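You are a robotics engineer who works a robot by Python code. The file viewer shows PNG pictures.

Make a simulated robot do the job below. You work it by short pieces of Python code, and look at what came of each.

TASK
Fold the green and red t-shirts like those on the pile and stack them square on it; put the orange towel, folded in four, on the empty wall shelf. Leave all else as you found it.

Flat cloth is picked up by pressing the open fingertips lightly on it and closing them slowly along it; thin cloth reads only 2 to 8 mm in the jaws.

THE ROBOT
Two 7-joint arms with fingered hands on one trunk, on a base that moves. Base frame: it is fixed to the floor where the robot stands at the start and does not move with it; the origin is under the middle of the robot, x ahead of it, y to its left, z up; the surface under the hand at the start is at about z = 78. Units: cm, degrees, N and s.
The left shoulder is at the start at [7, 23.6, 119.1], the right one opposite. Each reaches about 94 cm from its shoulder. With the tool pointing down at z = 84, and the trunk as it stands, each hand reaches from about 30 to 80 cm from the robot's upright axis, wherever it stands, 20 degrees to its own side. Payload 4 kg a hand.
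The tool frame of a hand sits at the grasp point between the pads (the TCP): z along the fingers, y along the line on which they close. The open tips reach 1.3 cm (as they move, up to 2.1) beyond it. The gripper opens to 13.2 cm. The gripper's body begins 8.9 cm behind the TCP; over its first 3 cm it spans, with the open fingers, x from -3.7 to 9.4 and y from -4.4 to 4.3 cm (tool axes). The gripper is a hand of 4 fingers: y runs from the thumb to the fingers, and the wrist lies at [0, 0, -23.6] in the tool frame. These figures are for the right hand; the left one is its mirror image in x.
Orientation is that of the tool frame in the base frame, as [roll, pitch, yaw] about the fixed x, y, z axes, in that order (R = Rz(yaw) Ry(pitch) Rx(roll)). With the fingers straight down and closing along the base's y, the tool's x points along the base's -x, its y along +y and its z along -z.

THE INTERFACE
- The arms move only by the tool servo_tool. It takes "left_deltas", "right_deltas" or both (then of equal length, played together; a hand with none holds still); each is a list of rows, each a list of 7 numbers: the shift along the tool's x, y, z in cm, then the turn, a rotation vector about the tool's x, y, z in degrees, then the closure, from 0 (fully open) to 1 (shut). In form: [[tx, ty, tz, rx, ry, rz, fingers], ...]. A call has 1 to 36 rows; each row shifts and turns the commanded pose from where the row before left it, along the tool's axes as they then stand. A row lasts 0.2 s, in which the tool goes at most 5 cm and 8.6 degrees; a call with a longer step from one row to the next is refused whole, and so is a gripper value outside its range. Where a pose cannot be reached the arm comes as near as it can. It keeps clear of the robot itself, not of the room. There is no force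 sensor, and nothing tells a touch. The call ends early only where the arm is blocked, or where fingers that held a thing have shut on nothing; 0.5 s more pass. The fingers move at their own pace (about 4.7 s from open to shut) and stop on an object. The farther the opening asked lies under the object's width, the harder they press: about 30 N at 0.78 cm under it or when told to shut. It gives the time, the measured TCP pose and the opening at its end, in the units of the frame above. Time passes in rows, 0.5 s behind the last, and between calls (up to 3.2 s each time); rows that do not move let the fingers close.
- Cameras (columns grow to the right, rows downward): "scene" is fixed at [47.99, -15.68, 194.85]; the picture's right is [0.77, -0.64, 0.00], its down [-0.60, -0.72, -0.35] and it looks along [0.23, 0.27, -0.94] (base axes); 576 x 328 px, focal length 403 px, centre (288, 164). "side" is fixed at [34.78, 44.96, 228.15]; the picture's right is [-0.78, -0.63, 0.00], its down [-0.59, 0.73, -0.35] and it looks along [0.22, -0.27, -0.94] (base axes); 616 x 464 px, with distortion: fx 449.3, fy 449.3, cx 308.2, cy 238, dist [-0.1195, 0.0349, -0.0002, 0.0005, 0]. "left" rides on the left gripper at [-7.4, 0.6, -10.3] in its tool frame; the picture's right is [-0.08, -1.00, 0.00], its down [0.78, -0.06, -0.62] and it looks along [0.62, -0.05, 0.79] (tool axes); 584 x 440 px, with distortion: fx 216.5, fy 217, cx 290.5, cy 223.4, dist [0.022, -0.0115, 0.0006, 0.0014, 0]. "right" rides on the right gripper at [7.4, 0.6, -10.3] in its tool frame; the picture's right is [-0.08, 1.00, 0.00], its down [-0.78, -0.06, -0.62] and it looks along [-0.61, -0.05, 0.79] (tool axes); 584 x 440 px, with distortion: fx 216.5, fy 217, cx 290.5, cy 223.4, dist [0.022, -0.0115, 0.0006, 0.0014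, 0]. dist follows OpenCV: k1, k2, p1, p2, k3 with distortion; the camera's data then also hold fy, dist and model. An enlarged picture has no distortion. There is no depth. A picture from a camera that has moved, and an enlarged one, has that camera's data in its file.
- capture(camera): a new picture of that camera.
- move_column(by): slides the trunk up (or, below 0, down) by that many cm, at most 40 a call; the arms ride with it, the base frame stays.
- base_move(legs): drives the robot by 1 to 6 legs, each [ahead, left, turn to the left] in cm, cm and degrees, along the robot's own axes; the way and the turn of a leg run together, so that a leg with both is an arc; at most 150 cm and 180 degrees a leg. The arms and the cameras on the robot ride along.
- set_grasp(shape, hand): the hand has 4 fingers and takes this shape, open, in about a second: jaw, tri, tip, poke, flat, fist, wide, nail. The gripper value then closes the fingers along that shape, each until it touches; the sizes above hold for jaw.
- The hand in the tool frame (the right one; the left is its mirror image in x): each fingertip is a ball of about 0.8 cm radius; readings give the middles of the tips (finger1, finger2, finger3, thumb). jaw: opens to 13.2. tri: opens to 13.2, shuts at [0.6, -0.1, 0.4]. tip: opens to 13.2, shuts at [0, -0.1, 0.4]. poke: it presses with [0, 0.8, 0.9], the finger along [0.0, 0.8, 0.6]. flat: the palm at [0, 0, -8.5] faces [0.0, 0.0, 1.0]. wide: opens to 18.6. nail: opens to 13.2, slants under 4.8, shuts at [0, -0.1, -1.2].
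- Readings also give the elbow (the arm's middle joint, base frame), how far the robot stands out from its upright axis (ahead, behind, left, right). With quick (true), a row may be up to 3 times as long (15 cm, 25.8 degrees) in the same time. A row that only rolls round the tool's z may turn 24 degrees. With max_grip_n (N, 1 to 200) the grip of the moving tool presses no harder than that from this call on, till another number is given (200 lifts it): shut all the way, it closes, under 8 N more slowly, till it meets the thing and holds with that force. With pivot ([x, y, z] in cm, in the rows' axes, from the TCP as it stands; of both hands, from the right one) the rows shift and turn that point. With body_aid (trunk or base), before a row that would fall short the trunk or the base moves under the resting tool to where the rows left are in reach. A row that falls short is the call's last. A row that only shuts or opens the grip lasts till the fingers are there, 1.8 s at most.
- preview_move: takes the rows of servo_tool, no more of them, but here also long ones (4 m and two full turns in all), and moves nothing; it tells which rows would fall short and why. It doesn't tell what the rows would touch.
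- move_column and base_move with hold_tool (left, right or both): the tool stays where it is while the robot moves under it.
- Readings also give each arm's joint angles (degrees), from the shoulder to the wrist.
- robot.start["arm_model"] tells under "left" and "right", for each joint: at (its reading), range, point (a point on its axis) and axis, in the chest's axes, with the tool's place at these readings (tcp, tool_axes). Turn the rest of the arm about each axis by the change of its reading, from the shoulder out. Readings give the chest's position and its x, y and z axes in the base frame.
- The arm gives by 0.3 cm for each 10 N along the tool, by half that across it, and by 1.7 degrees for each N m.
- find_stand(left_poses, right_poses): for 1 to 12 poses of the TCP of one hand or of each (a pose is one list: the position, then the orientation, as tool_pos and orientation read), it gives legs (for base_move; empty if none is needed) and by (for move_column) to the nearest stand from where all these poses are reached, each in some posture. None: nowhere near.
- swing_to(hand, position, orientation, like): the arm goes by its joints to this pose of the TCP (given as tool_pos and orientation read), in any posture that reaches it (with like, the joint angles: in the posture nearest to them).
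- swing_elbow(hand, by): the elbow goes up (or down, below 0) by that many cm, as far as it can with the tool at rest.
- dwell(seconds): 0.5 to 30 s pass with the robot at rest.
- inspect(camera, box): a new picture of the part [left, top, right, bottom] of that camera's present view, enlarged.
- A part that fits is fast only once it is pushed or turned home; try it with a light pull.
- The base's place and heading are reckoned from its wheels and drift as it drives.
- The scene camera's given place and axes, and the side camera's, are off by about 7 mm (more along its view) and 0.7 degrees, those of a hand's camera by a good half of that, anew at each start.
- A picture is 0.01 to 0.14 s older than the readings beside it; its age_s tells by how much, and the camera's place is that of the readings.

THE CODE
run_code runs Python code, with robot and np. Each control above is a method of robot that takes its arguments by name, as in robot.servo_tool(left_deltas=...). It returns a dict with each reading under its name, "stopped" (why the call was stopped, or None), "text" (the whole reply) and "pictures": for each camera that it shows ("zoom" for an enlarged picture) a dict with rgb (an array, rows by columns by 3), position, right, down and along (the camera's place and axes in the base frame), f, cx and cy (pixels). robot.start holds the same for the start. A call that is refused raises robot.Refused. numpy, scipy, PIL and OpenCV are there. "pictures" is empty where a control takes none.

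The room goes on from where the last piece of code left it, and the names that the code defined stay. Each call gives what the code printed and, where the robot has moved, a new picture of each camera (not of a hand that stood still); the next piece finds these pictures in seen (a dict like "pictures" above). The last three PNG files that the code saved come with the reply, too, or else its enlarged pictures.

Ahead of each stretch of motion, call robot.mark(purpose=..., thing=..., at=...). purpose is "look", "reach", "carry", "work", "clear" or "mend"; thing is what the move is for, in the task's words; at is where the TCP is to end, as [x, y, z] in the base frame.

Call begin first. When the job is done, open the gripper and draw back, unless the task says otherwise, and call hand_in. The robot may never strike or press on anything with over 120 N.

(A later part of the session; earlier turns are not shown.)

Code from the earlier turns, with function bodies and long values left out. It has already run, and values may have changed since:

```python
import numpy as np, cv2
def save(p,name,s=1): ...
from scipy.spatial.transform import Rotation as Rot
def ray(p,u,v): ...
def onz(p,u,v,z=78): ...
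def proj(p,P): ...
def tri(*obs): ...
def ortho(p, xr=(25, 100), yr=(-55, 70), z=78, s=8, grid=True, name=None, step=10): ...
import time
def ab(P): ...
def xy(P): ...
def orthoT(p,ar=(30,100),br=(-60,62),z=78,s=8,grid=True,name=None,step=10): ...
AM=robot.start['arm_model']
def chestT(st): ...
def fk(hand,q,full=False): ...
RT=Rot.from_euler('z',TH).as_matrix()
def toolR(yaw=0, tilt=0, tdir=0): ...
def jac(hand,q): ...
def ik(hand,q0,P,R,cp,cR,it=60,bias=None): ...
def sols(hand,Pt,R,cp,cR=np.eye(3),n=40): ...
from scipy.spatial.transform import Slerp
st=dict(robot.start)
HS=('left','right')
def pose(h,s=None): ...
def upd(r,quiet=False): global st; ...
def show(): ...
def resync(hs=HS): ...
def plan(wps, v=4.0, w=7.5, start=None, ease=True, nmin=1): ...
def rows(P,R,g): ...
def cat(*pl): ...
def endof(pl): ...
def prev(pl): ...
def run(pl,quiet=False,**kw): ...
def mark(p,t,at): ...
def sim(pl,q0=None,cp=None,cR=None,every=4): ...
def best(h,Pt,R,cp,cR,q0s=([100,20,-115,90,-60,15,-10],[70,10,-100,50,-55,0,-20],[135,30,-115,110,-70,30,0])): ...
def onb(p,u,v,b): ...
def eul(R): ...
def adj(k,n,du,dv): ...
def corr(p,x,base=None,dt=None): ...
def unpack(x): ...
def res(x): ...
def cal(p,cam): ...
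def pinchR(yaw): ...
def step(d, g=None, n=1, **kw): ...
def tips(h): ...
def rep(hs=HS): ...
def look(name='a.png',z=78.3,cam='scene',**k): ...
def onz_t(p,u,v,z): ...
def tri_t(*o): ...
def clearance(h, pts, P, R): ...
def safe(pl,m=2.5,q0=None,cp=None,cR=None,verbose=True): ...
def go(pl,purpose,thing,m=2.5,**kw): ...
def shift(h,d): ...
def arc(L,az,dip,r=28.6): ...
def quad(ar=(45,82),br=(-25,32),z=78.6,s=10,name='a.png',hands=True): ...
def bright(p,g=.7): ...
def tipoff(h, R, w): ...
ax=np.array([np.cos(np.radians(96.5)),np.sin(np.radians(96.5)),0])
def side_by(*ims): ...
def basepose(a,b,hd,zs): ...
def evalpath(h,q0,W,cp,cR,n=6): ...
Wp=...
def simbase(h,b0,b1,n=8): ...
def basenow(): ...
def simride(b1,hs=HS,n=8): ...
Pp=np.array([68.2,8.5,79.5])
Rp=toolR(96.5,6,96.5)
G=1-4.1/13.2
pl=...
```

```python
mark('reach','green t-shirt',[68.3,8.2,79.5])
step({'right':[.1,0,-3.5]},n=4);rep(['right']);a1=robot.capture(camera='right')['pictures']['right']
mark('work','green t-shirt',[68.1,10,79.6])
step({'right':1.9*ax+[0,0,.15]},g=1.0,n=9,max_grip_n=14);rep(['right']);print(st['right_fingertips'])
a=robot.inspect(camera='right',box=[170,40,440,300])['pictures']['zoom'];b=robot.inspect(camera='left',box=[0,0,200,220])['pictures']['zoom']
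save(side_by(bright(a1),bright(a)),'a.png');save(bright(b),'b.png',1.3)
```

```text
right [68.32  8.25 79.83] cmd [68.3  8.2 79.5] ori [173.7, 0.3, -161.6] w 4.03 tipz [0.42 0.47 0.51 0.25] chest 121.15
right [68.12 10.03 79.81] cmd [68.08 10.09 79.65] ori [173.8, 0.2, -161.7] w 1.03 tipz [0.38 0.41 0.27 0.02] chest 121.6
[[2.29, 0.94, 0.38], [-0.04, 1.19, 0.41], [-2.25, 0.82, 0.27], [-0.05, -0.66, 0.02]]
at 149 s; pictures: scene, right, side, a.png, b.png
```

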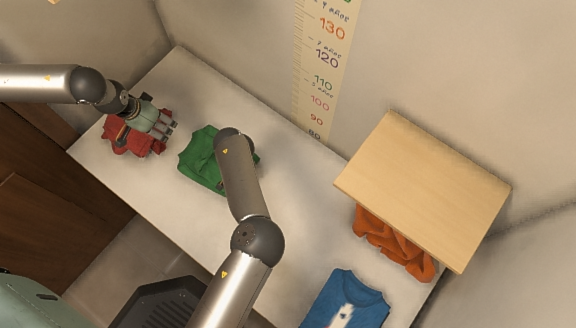

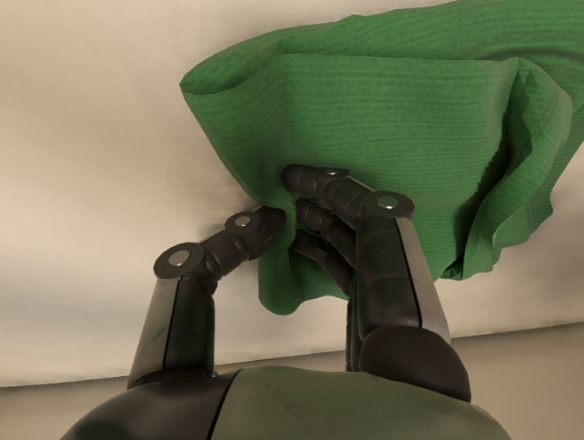

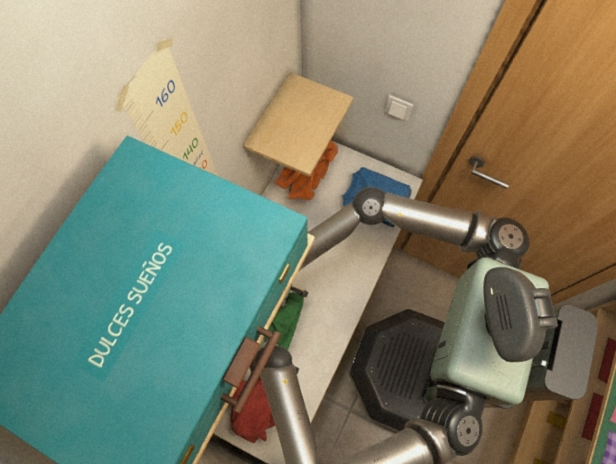

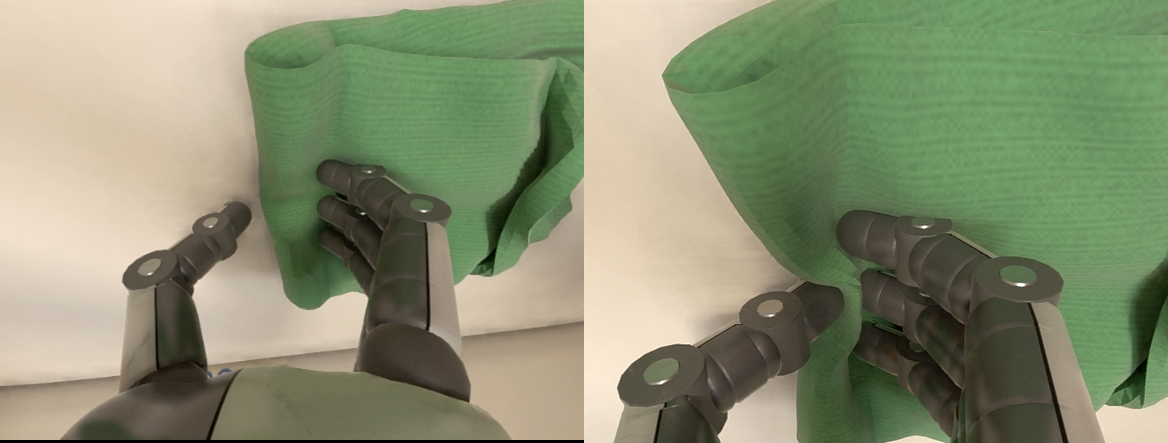

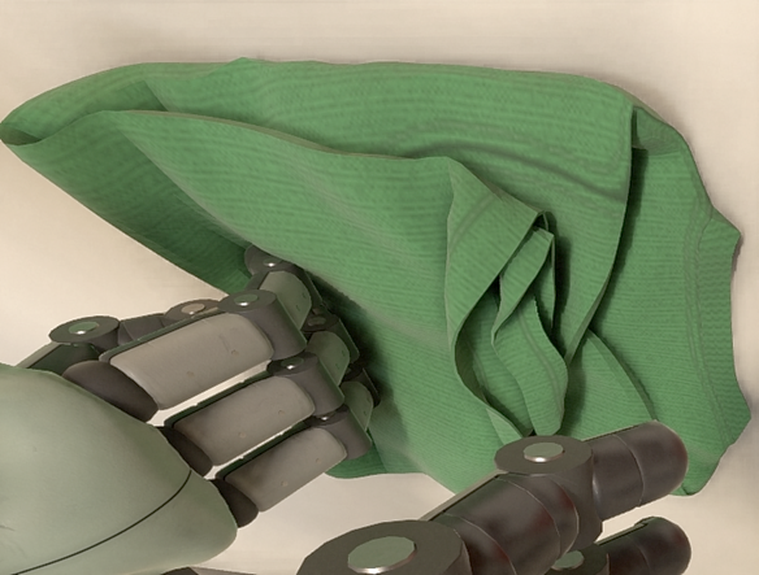

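```python
mark('carry','green t-shirt',[68,10,103])
upd(robot.move_column(by=9));resync();print(st['right_fingertips'])
a=robot.inspect(camera='right',box=[220,140,370,280])['pictures']['zoom'];b=robot.inspect(camera='left',box=[0,20,240,260])['pictures']['zoom']
save(side_by(bright(a),bright(b)),'a.png',1.2)
```

```text
left P [ 62.02  33.11 103.91] cmd [62. 33. 95.] z [ 0.24 -0.   -0.97] y [ 0.11 -0.99  0.03] w 3.98 q [ 117.   45. -120.  108.  -67.    3.   62.] el [ 34.  52. 141.]
right P [68.14 10.12 88.58] cmd [68.08 10.09 79.65] z [-0.01  0.11 -0.99] y [-0.11  0.99  0.11] w 0.64 q [  93.   -0. -121.   62.  -58.   19.   66.] el [ 51. -14. 131.]
t 150.7 chest [6.96, 4.77, 130.55] base [6.37, 4.42, 17.2] out [66.0, 29.0, 55.0, 30.0]
[[2.28, 0.59, 0.31], [0.03, 1.28, 0.52], [-2.32, 0.71, 0.29], [0.01, -0.66, 0.16]]
at 151 s; pictures: scene, right, left, side, a.png
```

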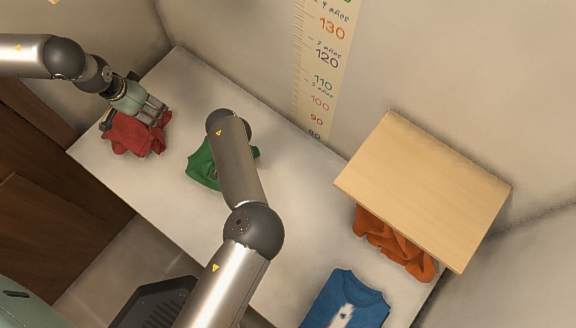

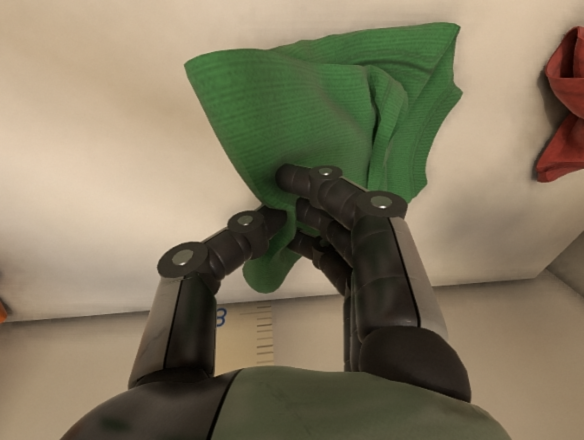

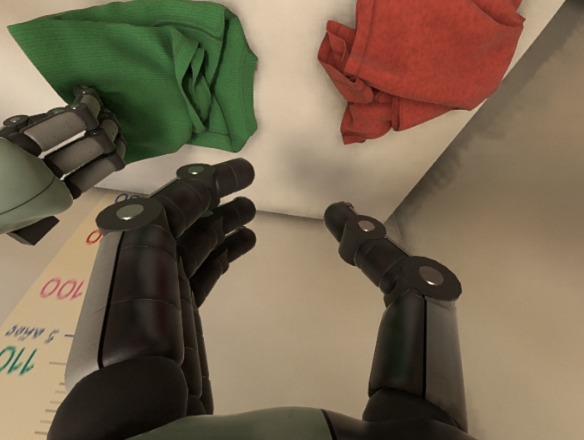

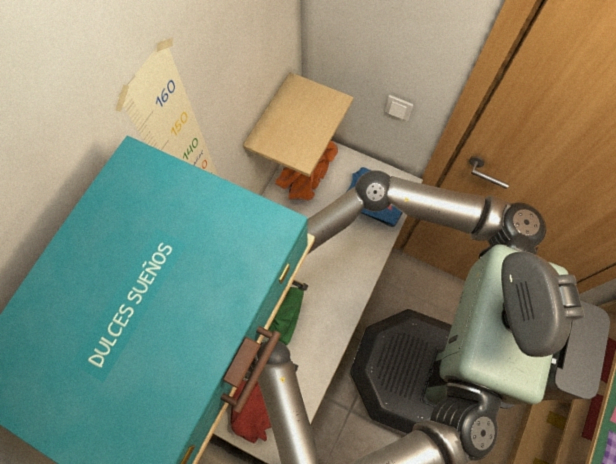

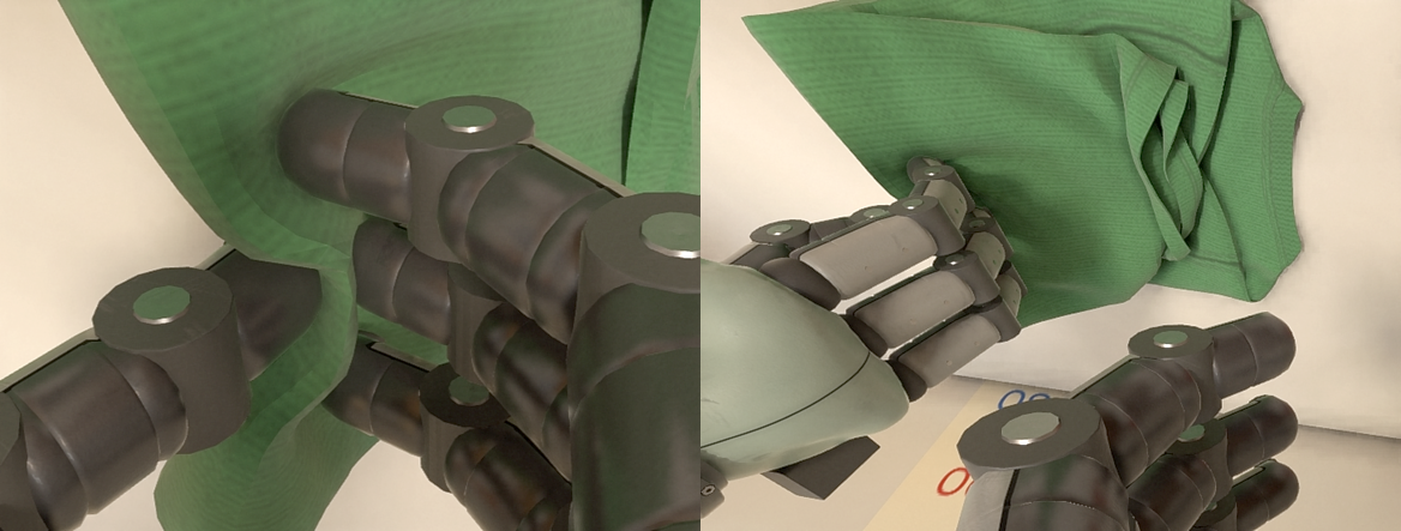

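```python
upd(robot.move_column(by=14.5,hold_tool='left'));resync();print(st['right_fingertips'])
b=robot.inspect(camera='left',box=[0,40,240,300])['pictures']['zoom'];c=robot.inspect(camera='scene',box=[170,100,300,220])['pictures']['zoom']
save(side_by(bright(b),bright(c)),'a.png',1.2)
simride([-11,8,-10,145])
```

```text
left P [ 62.01  33.1  103.88] cmd [ 62.02  33.11 103.91] z [ 0.24 -0.   -0.97] y [ 0.11 -0.99  0.03] w 3.98 q [ 101.   42. -126.  103.  -52.   -9.   58.] el [ 37.  51. 148.]
right P [ 68.11  10.1  103.08] cmd [68.14 10.12 88.58] z [-0.01  0.11 -0.99] y [-0.11  0.99  0.11] w 0.35 q [  93.   -0. -120.   62.  -58.   19.   65.] el [ 51. -14. 145.]
t 155.0 chest [7.01, 4.73, 145.12] base [6.37, 4.42, 17.2] out [66.0, 29.0, 54.0, 30.0]
[[2.29, 0.36, 0.35], [0.06, 1.21, 0.66], [-2.33, 0.5, 0.34], [-0.03, -0.66, 0.12]]
left riding: room 5.7 leftwall tcp [ 49.4  22.5 104.2]
right riding: room 16.8 highshelf tcp [ 49.2  -1.2 103.4]
at 155 s; pictures: scene, right, side, a.png
```

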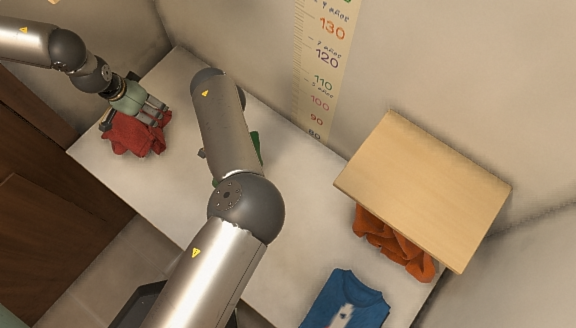

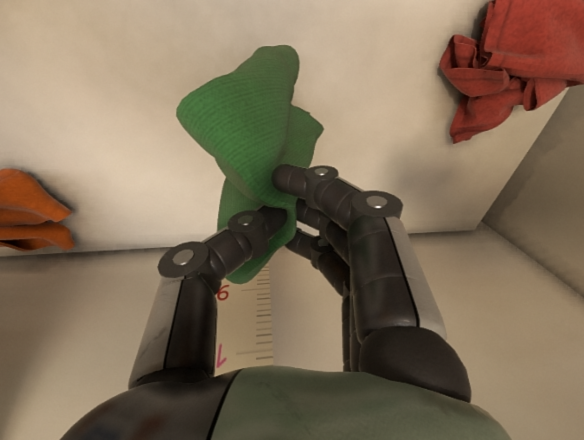

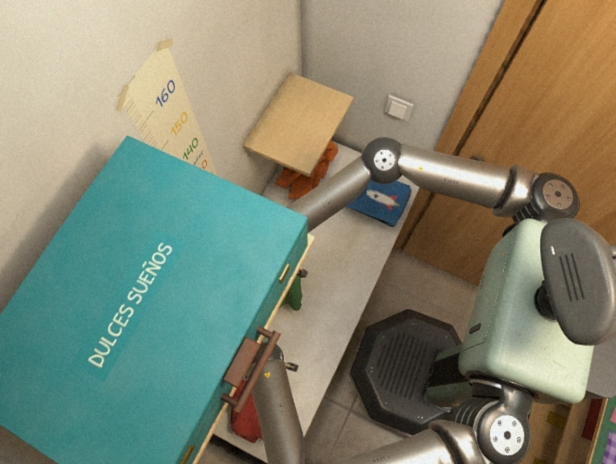

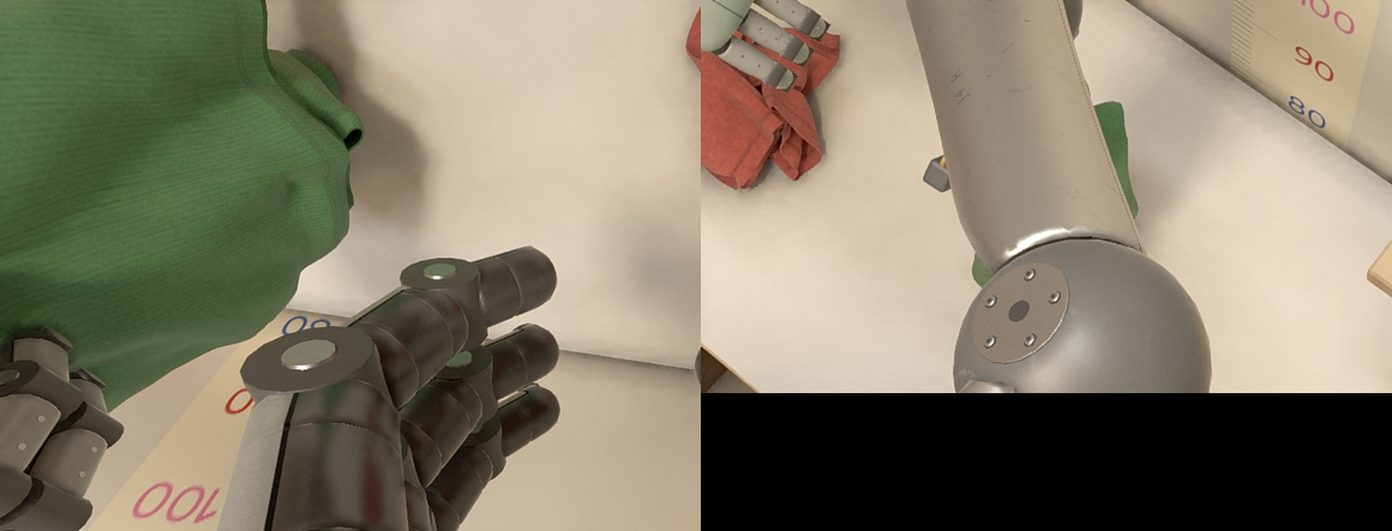

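```python
def drive(a,b,hd,purpose,thing,at,hold=None,m=2.5):
    b0=basenow();b1=np.array([a,b,hd,b0[3]]);held=[] if hold is None else (list(HS) if hold=='both' else [hold])
    room=min([simride(b1,[h for h in HS if h not in held])]+[simbase(h,b0,b1) for h in held])
    if room<m: print('NOT DRIVEN');return False
    th=np.radians(hd-b0[2]);mid=np.radians((hd+b0[2])/2);d=b1[:2]-b0[:2];k=1 if abs(th)<1e-3 else (th/2)/np.sin(th/2)
    leg=[k*(d[0]*np.cos(mid)+d[1]*np.sin(mid)),k*(-d[0]*np.sin(mid)+d[1]*np.cos(mid)),hd-b0[2]]
    mark(purpose,thing,at);upd(robot.base_move(legs=[[float(x) for x in leg]],**({'hold_tool':hold} if hold else {})),True);resync();print('base',basenow());return True
if drive(-11,8,-10,'carry','green t-shirt',[66,-38,105]):
    pl=plan({'right':[([57,-19,105.5],toolR(135,22)),([63,-33,106],toolR(172,36)),([66,-38,105],toolR(180,40))]},v=3,w=6)
    if go(pl,'carry','green t-shirt'):
        print(st['right_fingertips'])
        b=robot.inspect(camera='side',box=[310,130,440,240])['pictures']['zoom'];c=robot.inspect(camera='scene',box=[290,230,460,328])['pictures']['zoom']
        save(side_by(bright(b),bright(c)),'a.png',1.1)
```

```text
left riding: room 5.7 leftwall tcp [ 49.4  22.5 104.4]
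right riding: room 16.8 highshelf tcp [ 49.2  -1.2 103.5]
base [-11.35   8.    -9.4  145.13]
right least room 5.2 switch row 20 ikerr 0.0 elbow b -35..-19 end q [  92.   24. -147.   50.   -8.    9.  -46.] el [ 22. -34. 144.]
20 rows: every row is in reach
left P [ 49.38  22.99 104.  ] cmd [ 49.25  23.2  104.02] z [ 0.23 -0.07 -0.97] y [-0.15 -0.99  0.03] w 3.98 q [ 102.   42. -127.  103.  -51.   -9.   59.] el [ 30.  47. 149.]
right P [ 66.16 -38.16 104.78] cmd [ 66. -38. 105.] z [ 0.64  0.   -0.76] y [-0.76  0.   -0.64] w 0.07 q [  86.   30. -124.   50.  -20.    5.  -65.] el [ 20. -37. 142.]
t 163.0 chest [-12.0, 5.47, 145.12] base [-12.74, 5.49, 2.5] out [86.0, 29.0, 53.0, 47.0]
[[2.32, 0.19, 0.32], [-0.02, 1.34, 0.61], [-2.29, 0.52, 0.3], [0.0, -0.63, 0.3]]
at 163 s; pictures: scene, right, left, side, a.png
```

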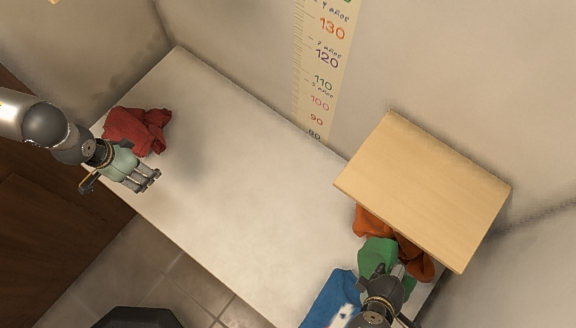

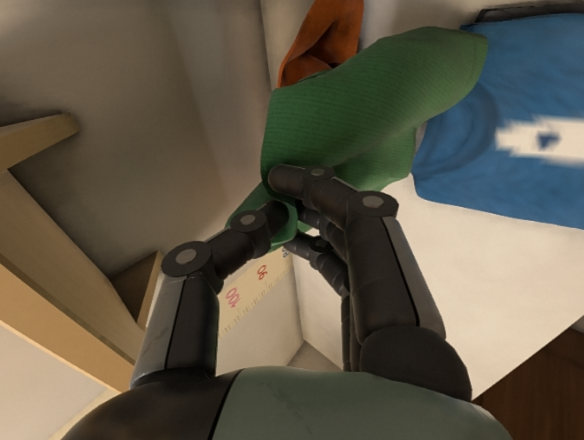

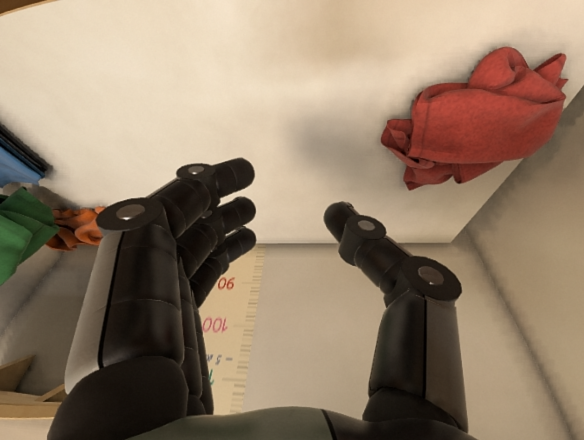

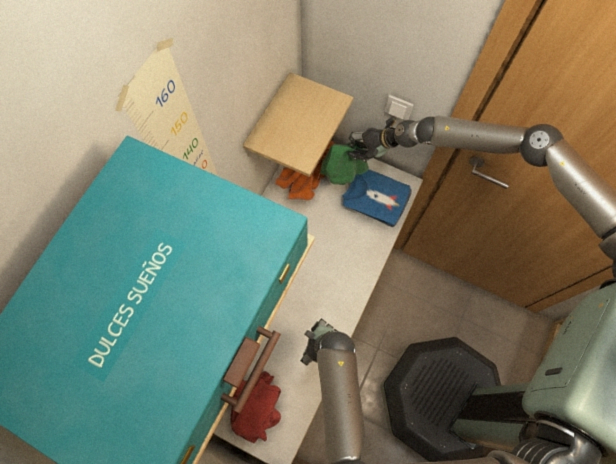

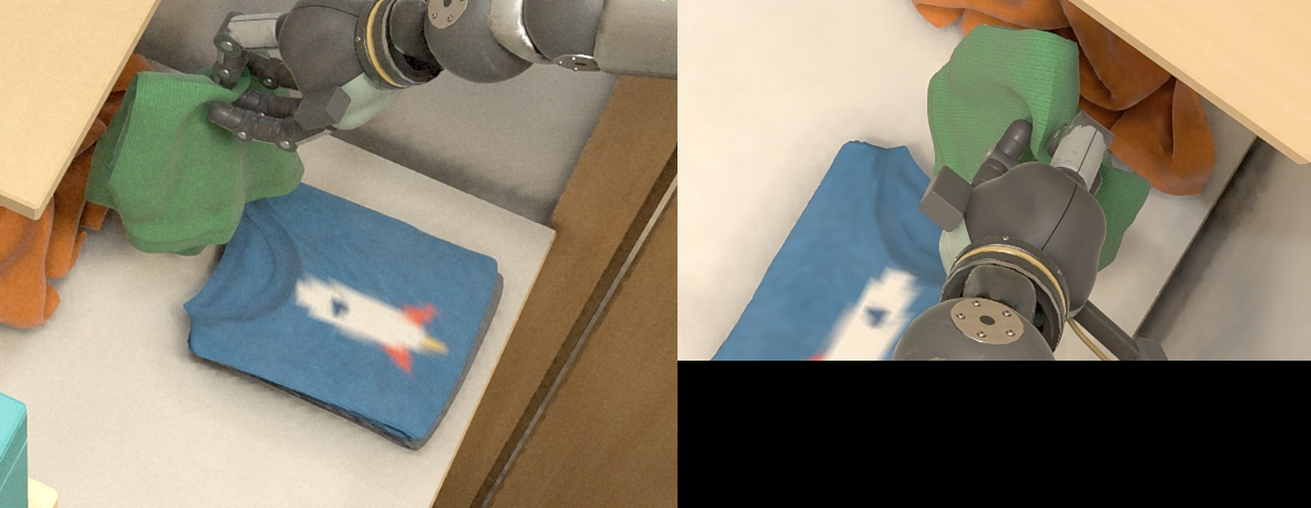

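```python
orthoT(cal(seen['right'],'right'),(40,75),(-52,-22),z=81.3,s=14,step=5,name='b.png')
pl=plan({'right':[([66,-38,101],toolR(180,40)),([62,-38,95.5],toolR(180,42)),([55,-38,89],toolR(180,44)),([48,-38,85],toolR(180,45))]},v=2.2)
if go(pl,'carry','green t-shirt'):
    print(st['right_fingertips']);Z=quad((38,76),(-54,-20),z=82,s=14)
```

```text
right least room 2.7 lever row 14 ikerr 0.0 elbow b -42..-35 end q [  64.   43. -129.   67.   12.  -15.  -73.] el [ 12. -42. 131.]
14 rows: every row is in reach
left P [ 49.35  22.98 104.01] cmd [ 49.25  23.2  104.02] z [ 0.23 -0.07 -0.97] y [-0.15 -0.99  0.03] w 3.98 q [ 102.   42. -127.  103.  -51.   -9.   59.] el [ 30.  47. 149.]
right P [ 48.01 -38.05  84.83] cmd [ 48. -38.  85.] z [ 0.71  0.   -0.71] y [-0.71  0.   -0.71] w 0.07 q [  62.   44. -124.   67.   11.  -14.  -76.] el [ 10. -42. 131.]
t 168.2 chest [-12.13, 5.42, 145.04] base [-12.74, 5.49, 2.5] out [68.0, 29.0, 53.0, 54.0]
[[2.24, 0.06, 0.32], [-0.02, 1.34, 0.61], [-2.29, 0.52, 0.3], [0.0, -0.63, 0.3]]
at 168 s; pictures: scene, right, side, b.png, a.png
```

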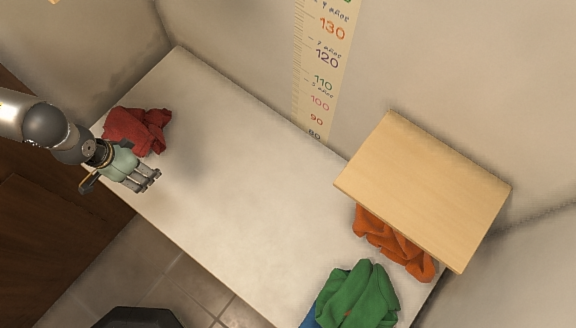

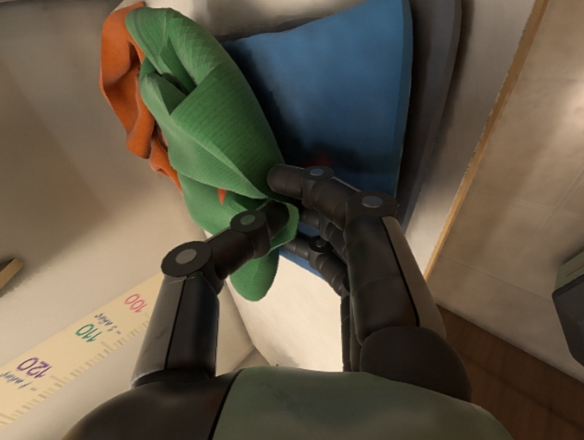

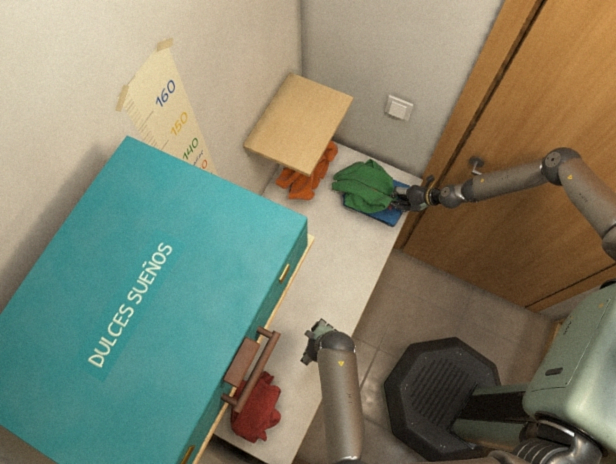

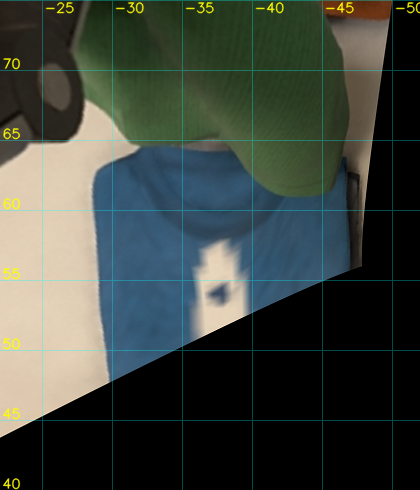

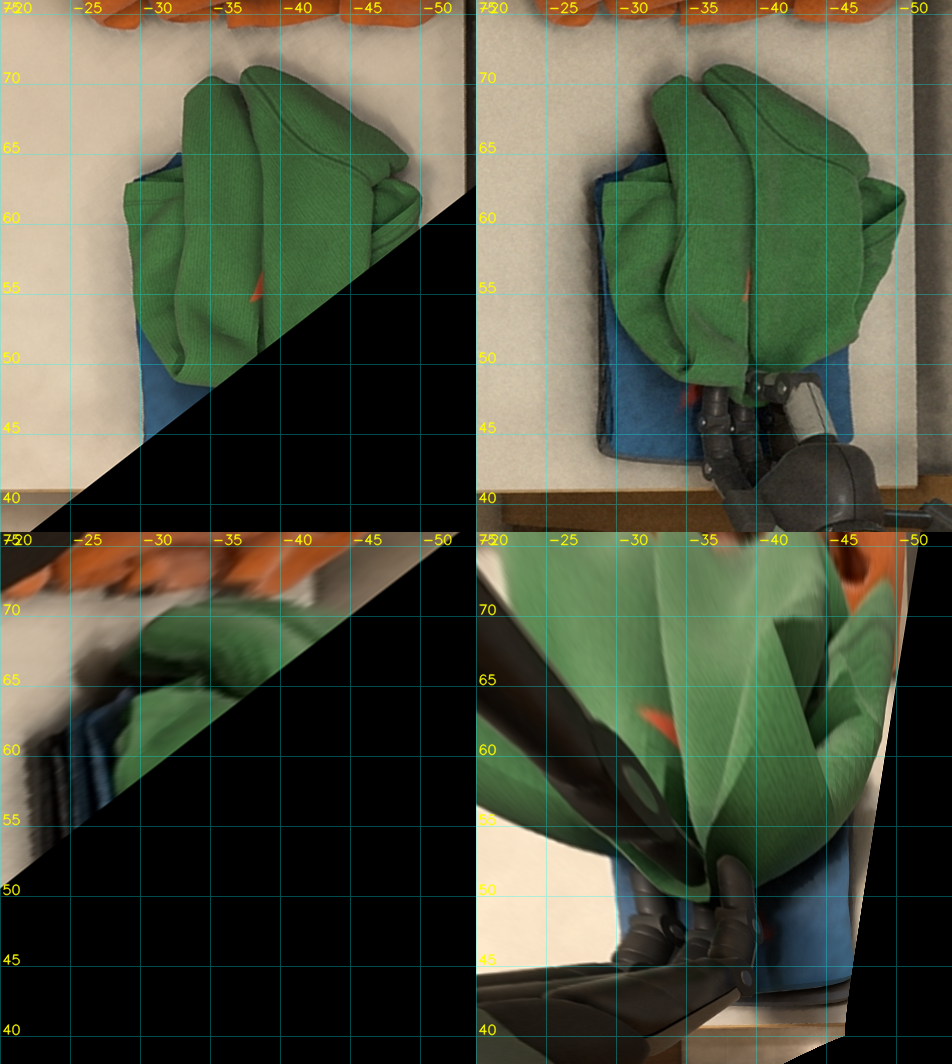

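```python
b=robot.inspect(camera='side',box=[325,152,415,228])['pictures']['zoom'];c=robot.inspect(camera='scene',box=[305,250,410,328])['pictures']['zoom']
a=robot.inspect(camera='right',box=[90,0,340,310])['pictures']['zoom']
save(bright(b),'a.png',1.6);save(bright(c),'b.png',1.7);save(bright(a),'c.png',1.7)
```

```text
at 168 s; pictures: a.png, b.png, c.png
```

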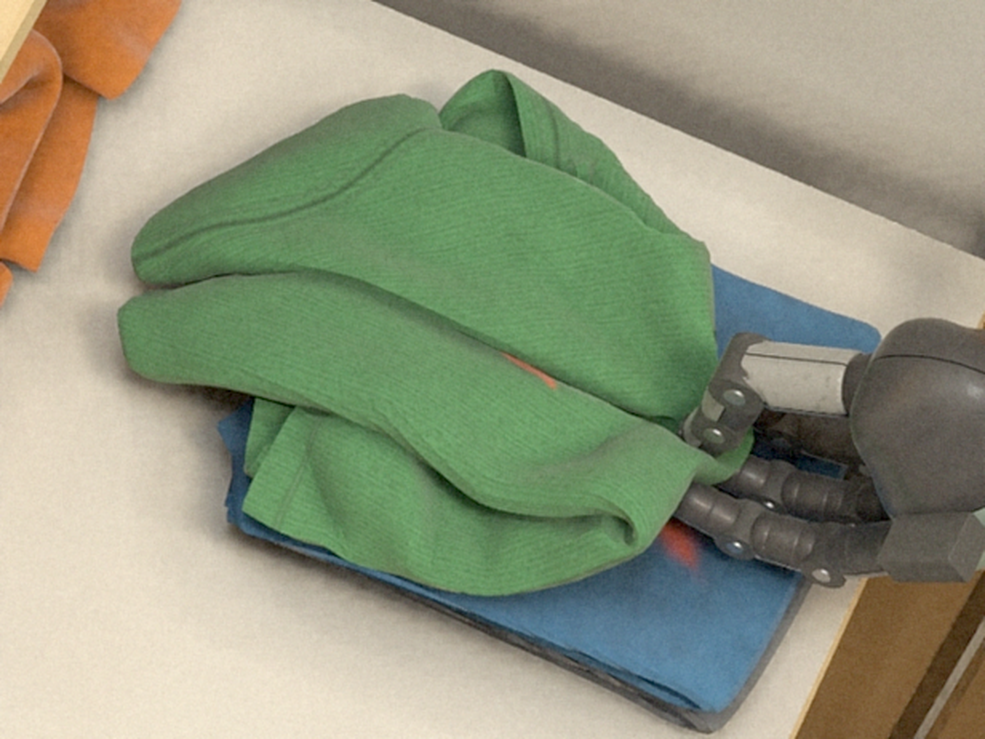

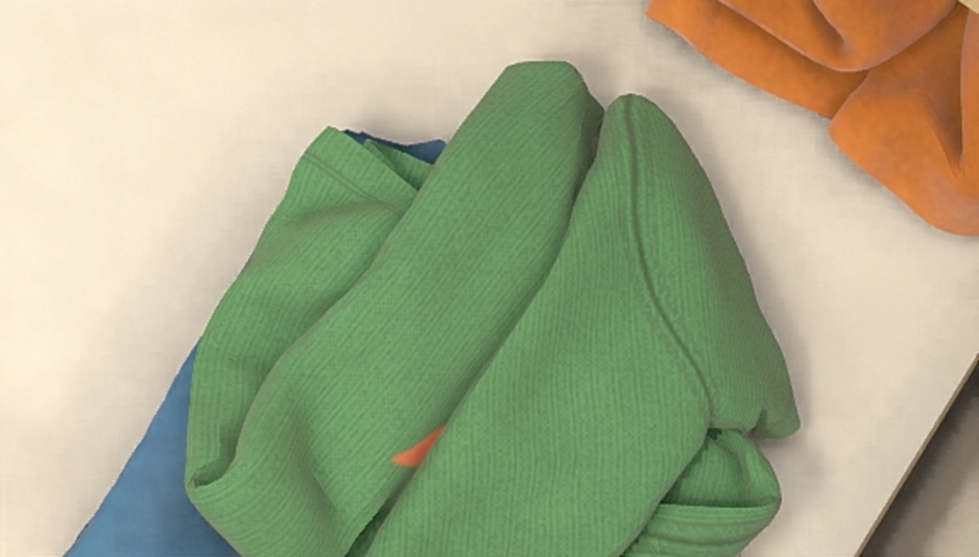

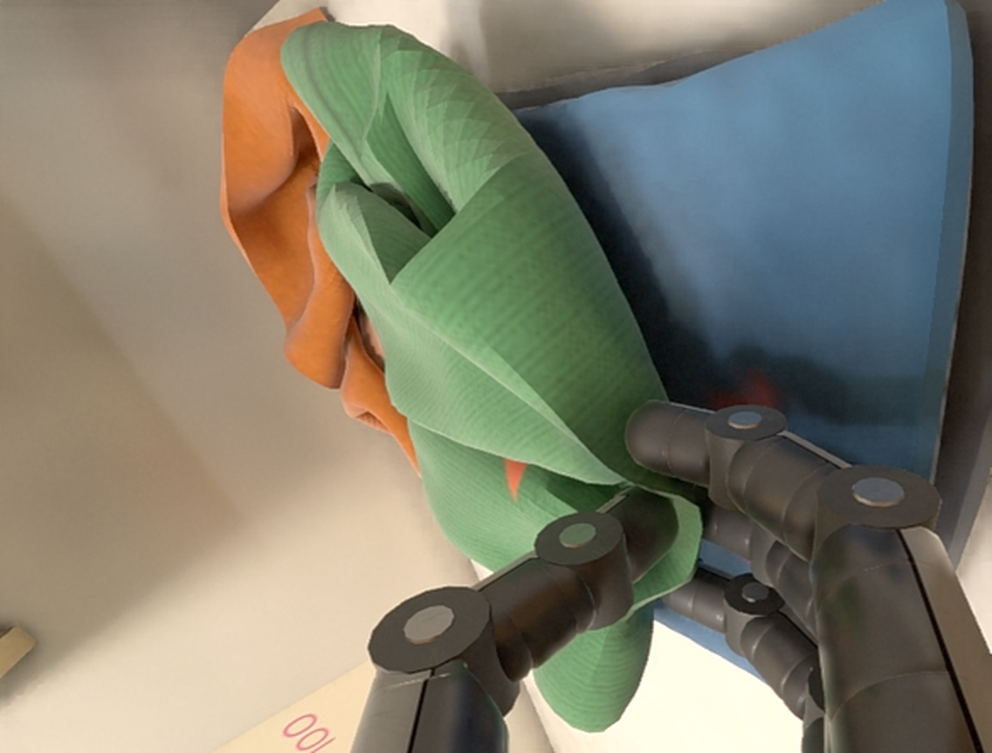

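```python
def leanR(R,lam):
    # turn about the closing axis so that the fingers point more toward -b (lam>0)
    for s in (1,-1):
        R2=R@Rot.from_euler('y',s*lam,degrees=True).as_matrix()
        if lam==0 or np.sign(lam)*((RT.T@R2)[1,2]-(RT.T@R)[1,2])<0: return R2
def spheres(h,pts,P,R):
    A=ab(pts);sp=[]
    for i,j,r in ((2,3,5.2),(3,4,4.6),(4,5,4.8),(5,6,4.4)):
        for t in np.linspace(0,1,6): sp.append(np.append(A[i]+(A[j]-A[i])*t,r))
    Rt=RT.T@R;sx=1 if h=='right' else -1
    for c,r in (([0,0,-13],4.6),([sx*7.6,.6,-11],2.2),([0,0,-8],4.2),([0,0,-2.5],3.4)): sp.append(np.append(P+Rt@np.array(c),r))
    return np.array(sp)
def gap(s1,s2): return (np.linalg.norm(s1[:,None,:3]-s2[None,:,:3],axis=2)-s1[:,None,3]-s2[None,:,3]).min()
def eval2(W,cp,cR,q0,n=3):
    q=dict(q0);w=(99,'');em=0;gm=99;jm=99
    for h in HS: q[h],e,_=ik(h,q[h],xy(np.array(W[h][0][0],float)),W[h][0][1],cp,cR)
    for k in range(len(W['left'])-1):
        for t in np.linspace(0,1,n+1)[1:]:
            sp={}
            for h in HS:
                lo,hi=np.array(AM[h]['range']).T
                P=np.array(W[h][k][0])*(1-t)+np.array(W[h][k+1][0])*t;R=Slerp([0,1],Rot.from_matrix([W[h][k][1],W[h][k+1][1]]))(t).as_matrix()
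                q[h],e,pts=ik(h,q[h],xy(P),R,cp,cR,it=25);w=min(w,clearance(h,pts,P,R));em=max(em,e);sp[h]=spheres(h,pts,P,R)
            gm=min(gm,gap(sp['left'],sp['right']))
    return w,em,gm,q
Q0={'left':[85,0,-110,60,-50,0,-20],'right':[90,25,-135,60,-20,0,-50]}
out=[];t0=time.time()
for lamL,lamR in ((35,18),):
  W={h:[([a,b,z],leanR(toolR(180,t),lam)) for a,z,t in ((66,103,35),(55,89,40),(45,83.5,40),(41,86,40))] for h,b,lam in (('left',-31.5,lamL),('right',-44.5,lamR))}
  for a in (-12,-4,4):
    for b in (-4,4,12):
      for hd in (-25,-40,-55):
        for zs in (120,135):
            w,em,gm,q=eval2(W,*basepose(a,b,hd,zs),Q0,n=2)
            if em<1: out.append((min(w[0],gm+2),(lamL,lamR,a,b,hd,zs),w,round(gm,1),q))
out.sort(key=lambda o:-o[0]);print(time.time()-t0,len(out))
for o in out[:12]: print(o[1],'room %.1f %s'%o[2],'gap',o[3],o[4]['left'].round(0),o[4]['right'].round(0))
```

```text
2.161696672439575 30
(35, 18, -12, 4, -25, 120) room 2.1 lever gap 5.6 [  85.   13. -108.   97.  -37.  -49.  -12.] [ 112.   28. -144.  103.  -30.  -30.  -42.]
(35, 18, -4, 4, -40, 135) room 2.1 lever gap 5.6 [  69.   21. -121.   99.   -7.  -66.  -25.] [  92.   12. -146.   89.  -13.  -36.  -52.]
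(35, 18, -4, 12, -25, 120) room 2.1 lever gap 5.6 [  84.   -5. -106.   86.  -48.  -51.    0.] [ 115.   49. -147.  110.  -23.  -31.  -62.]
(35, 18, -4, 12, -25, 135) room 2.1 lever gap 5.6 [  69.   -8. -119.   70.  -19.  -50.  -21.] [  92.   42. -147.   94.   -4.  -34.  -68.]
(35, 18, -4, 12, -40, 120) room 2.1 lever gap 5.6 [  83.   12. -103.   98.  -60.  -58.   13.] [ 108.   26. -139.   97.  -22.  -23.  -58.]
(35, 18, 4, 4, -55, 135) room 2.1 lever gap 5.6 [  65.   29. -122.  111.   -3.  -84.  -20.] [  36.   23.  -66.   90.  -19.  -48. -137.]
(35, 18, 4, 12, -25, 120) room 2.1 lever gap 5.6 [  82.  -13. -104.   88.  -62.  -57.   15.] [ 118.   67. -147.  122.  -24.  -36.  -74.]
(35, 18, 4, 12, -25, 135) room 2.1 lever gap 5.6 [  67.  -14. -119.   74.  -25.  -59.  -13.] [  90.   55. -147.  105.    4.  -39.  -83.]
(35, 18, 4, 12, -40, 120) room 2.1 lever gap 5.6 [  81.   -0. -102.   98.  -81.  -62.   36.] [ 113.   37. -144.  111.  -19.  -29.  -64.]
(35, 18, 4, 12, -40, 135) room 2.1 lever gap 5.6 [  66.    3. -114.   86.  -29.  -69.   -7.] [  91.   30. -147.   94.   -1.  -33.  -72.]
(35, 18, 4, 12, -55, 120) room 2.1 lever gap 5.6 [  98.    4. -122.  111.  -84.  -50.   69.] [ 113.   10. -147.   98.  -12.  -20.  -55.]
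(35, 18, 4, 12, -55, 135) room 2.1 lever gap 5.6 [  63.   21. -109.   97.  -32.  -77.   -3.] [  90.    8. -147.   81.   -4.  -24.  -66.]
at 168 s; pictures: none, as the robot has not moved
```

```python
pl=plan({'right':[([53,-37,92],toolR(180,44)),([58,-34,104],toolR(180,42)),([59,-22,107],toolR(175,40)),([58,-9,107],toolR(171,40,-9))]},v=3)
if go(pl,'mend','green t-shirt',m=2,quiet=True):
    if drive(6,3,0,'mend','green t-shirt',[76,-3,107]):
        show()
        pl=plan({'right':[([74,-2,101],toolR(180,40)),([66,-2,91],toolR(180,42)),([59,-2,85],toolR(180,44)),([54,-2,82],toolR(180,45))]},v=2.5)
        if go(pl,'mend','green t-shirt'):
            Z=quad((48,86),(-20,16),z=80,s=14)
```

```text
right least room 3.2 lever row 1 ikerr 0.0 elbow b -44..-29 end q [  85.   17. -107.   81.  -51.  -37.  -33.] el [ 24. -29. 141.]
17 rows: every row is in reach
left riding: room 8.8 leftwall tcp [ 62.9  27.9 104.4]
right riding: room 5.0 wallshelf tcp [ 76.9  -2.6 107.4]
base [  6.11   2.86  -0.1  145.11]
left P [ 63.75  27.78 103.87] cmd [ 63.75  27.78 103.87] z [ 0.24 -0.03 -0.97] y [ 0.01 -1.    0.03] w 3.98 q [ 102.   42. -127.  103.  -51.   -9.   59.] el [ 41.  48. 149.]
right P [ 77.47  -2.63 106.84] cmd [ 77.47  -2.63 106.84] z [ 0.64  0.01 -0.77] y [-0.77 -0.   -0.64] w 0.05 q [  85.   18. -106.   83.  -51.  -38.  -33.] el [ 47. -28. 142.]
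t 175.2 chest [6.15, 4.57, 145.11] base [5.39, 4.06, 11.8] out [73.0, 29.0, 54.0, 39.0]
right least room 5.2 table row 15 ikerr 0.0 elbow b -28..-24 end q [  62.    8. -137.   87.  -14.  -68.  -30.] el [ 43. -24. 127.]
15 rows: every row is in reach
left P [ 63.61  27.78 103.94] cmd [ 63.75  27.78 103.87] z [ 0.24 -0.03 -0.97] y [ 0.01 -1.    0.03] w 3.98 q [ 102.   42. -127.  102.  -51.   -9.   59.] el [ 41.  48. 149.]
right P [53.9  -1.97 82.06] cmd [54. -2. 82.] z [ 0.71 -0.   -0.71] y [-0.71  0.   -0.71] w 0.0 q [  62.    9. -138.   88.  -13.  -69.  -30.] el [ 43. -24. 127.]
t 179.0 chest [5.91, 4.53, 145.2] base [5.39, 4.05, 11.8] out [61.0, 29.0, 54.0, 34.0]
at 180 s; pictures: scene, right, left, side, a.png
```

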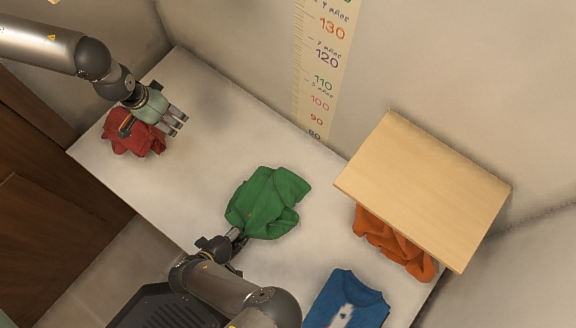

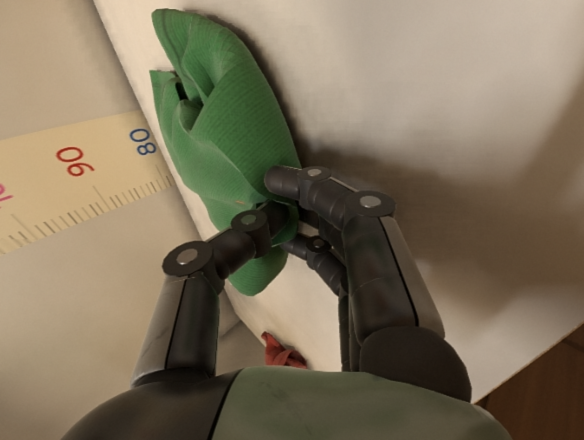

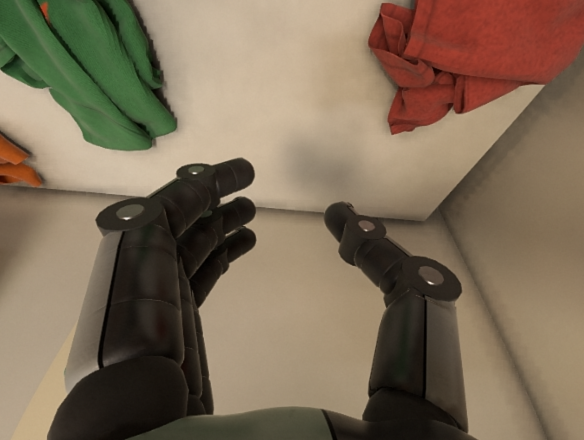

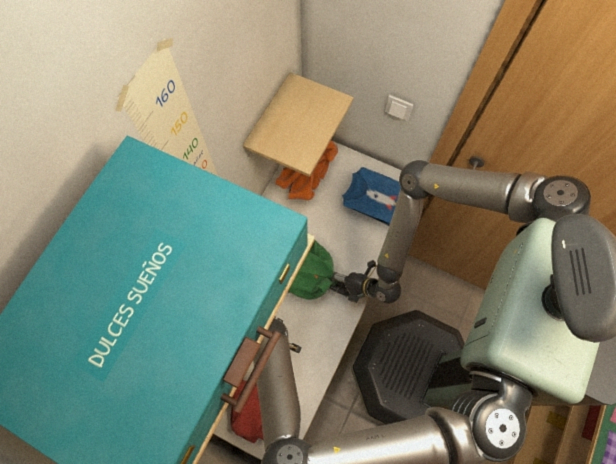

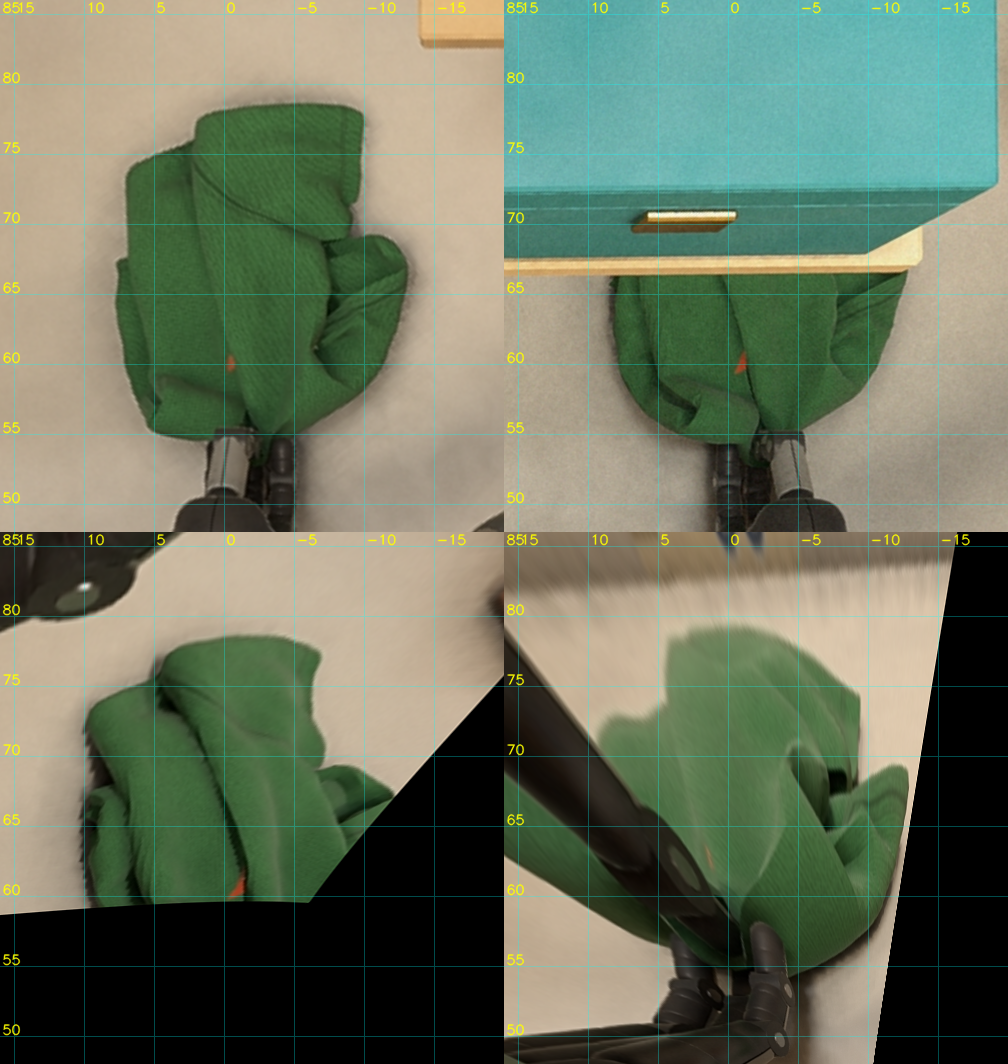

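```python
c=robot.inspect(camera='scene',box=[250,180,320,245])['pictures']['zoom'];save(bright(c),'a.png',2)
a=robot.inspect(camera='right',box=[130,0,310,200])['pictures']['zoom'];save(bright(a),'b.png',1.6)
b=robot.inspect(camera='left',box=[0,0,200,170])['pictures']['zoom'];save(bright(b),'c.png',1.5)
```

```text
at 180 s; pictures: a.png, b.png, c.png
```

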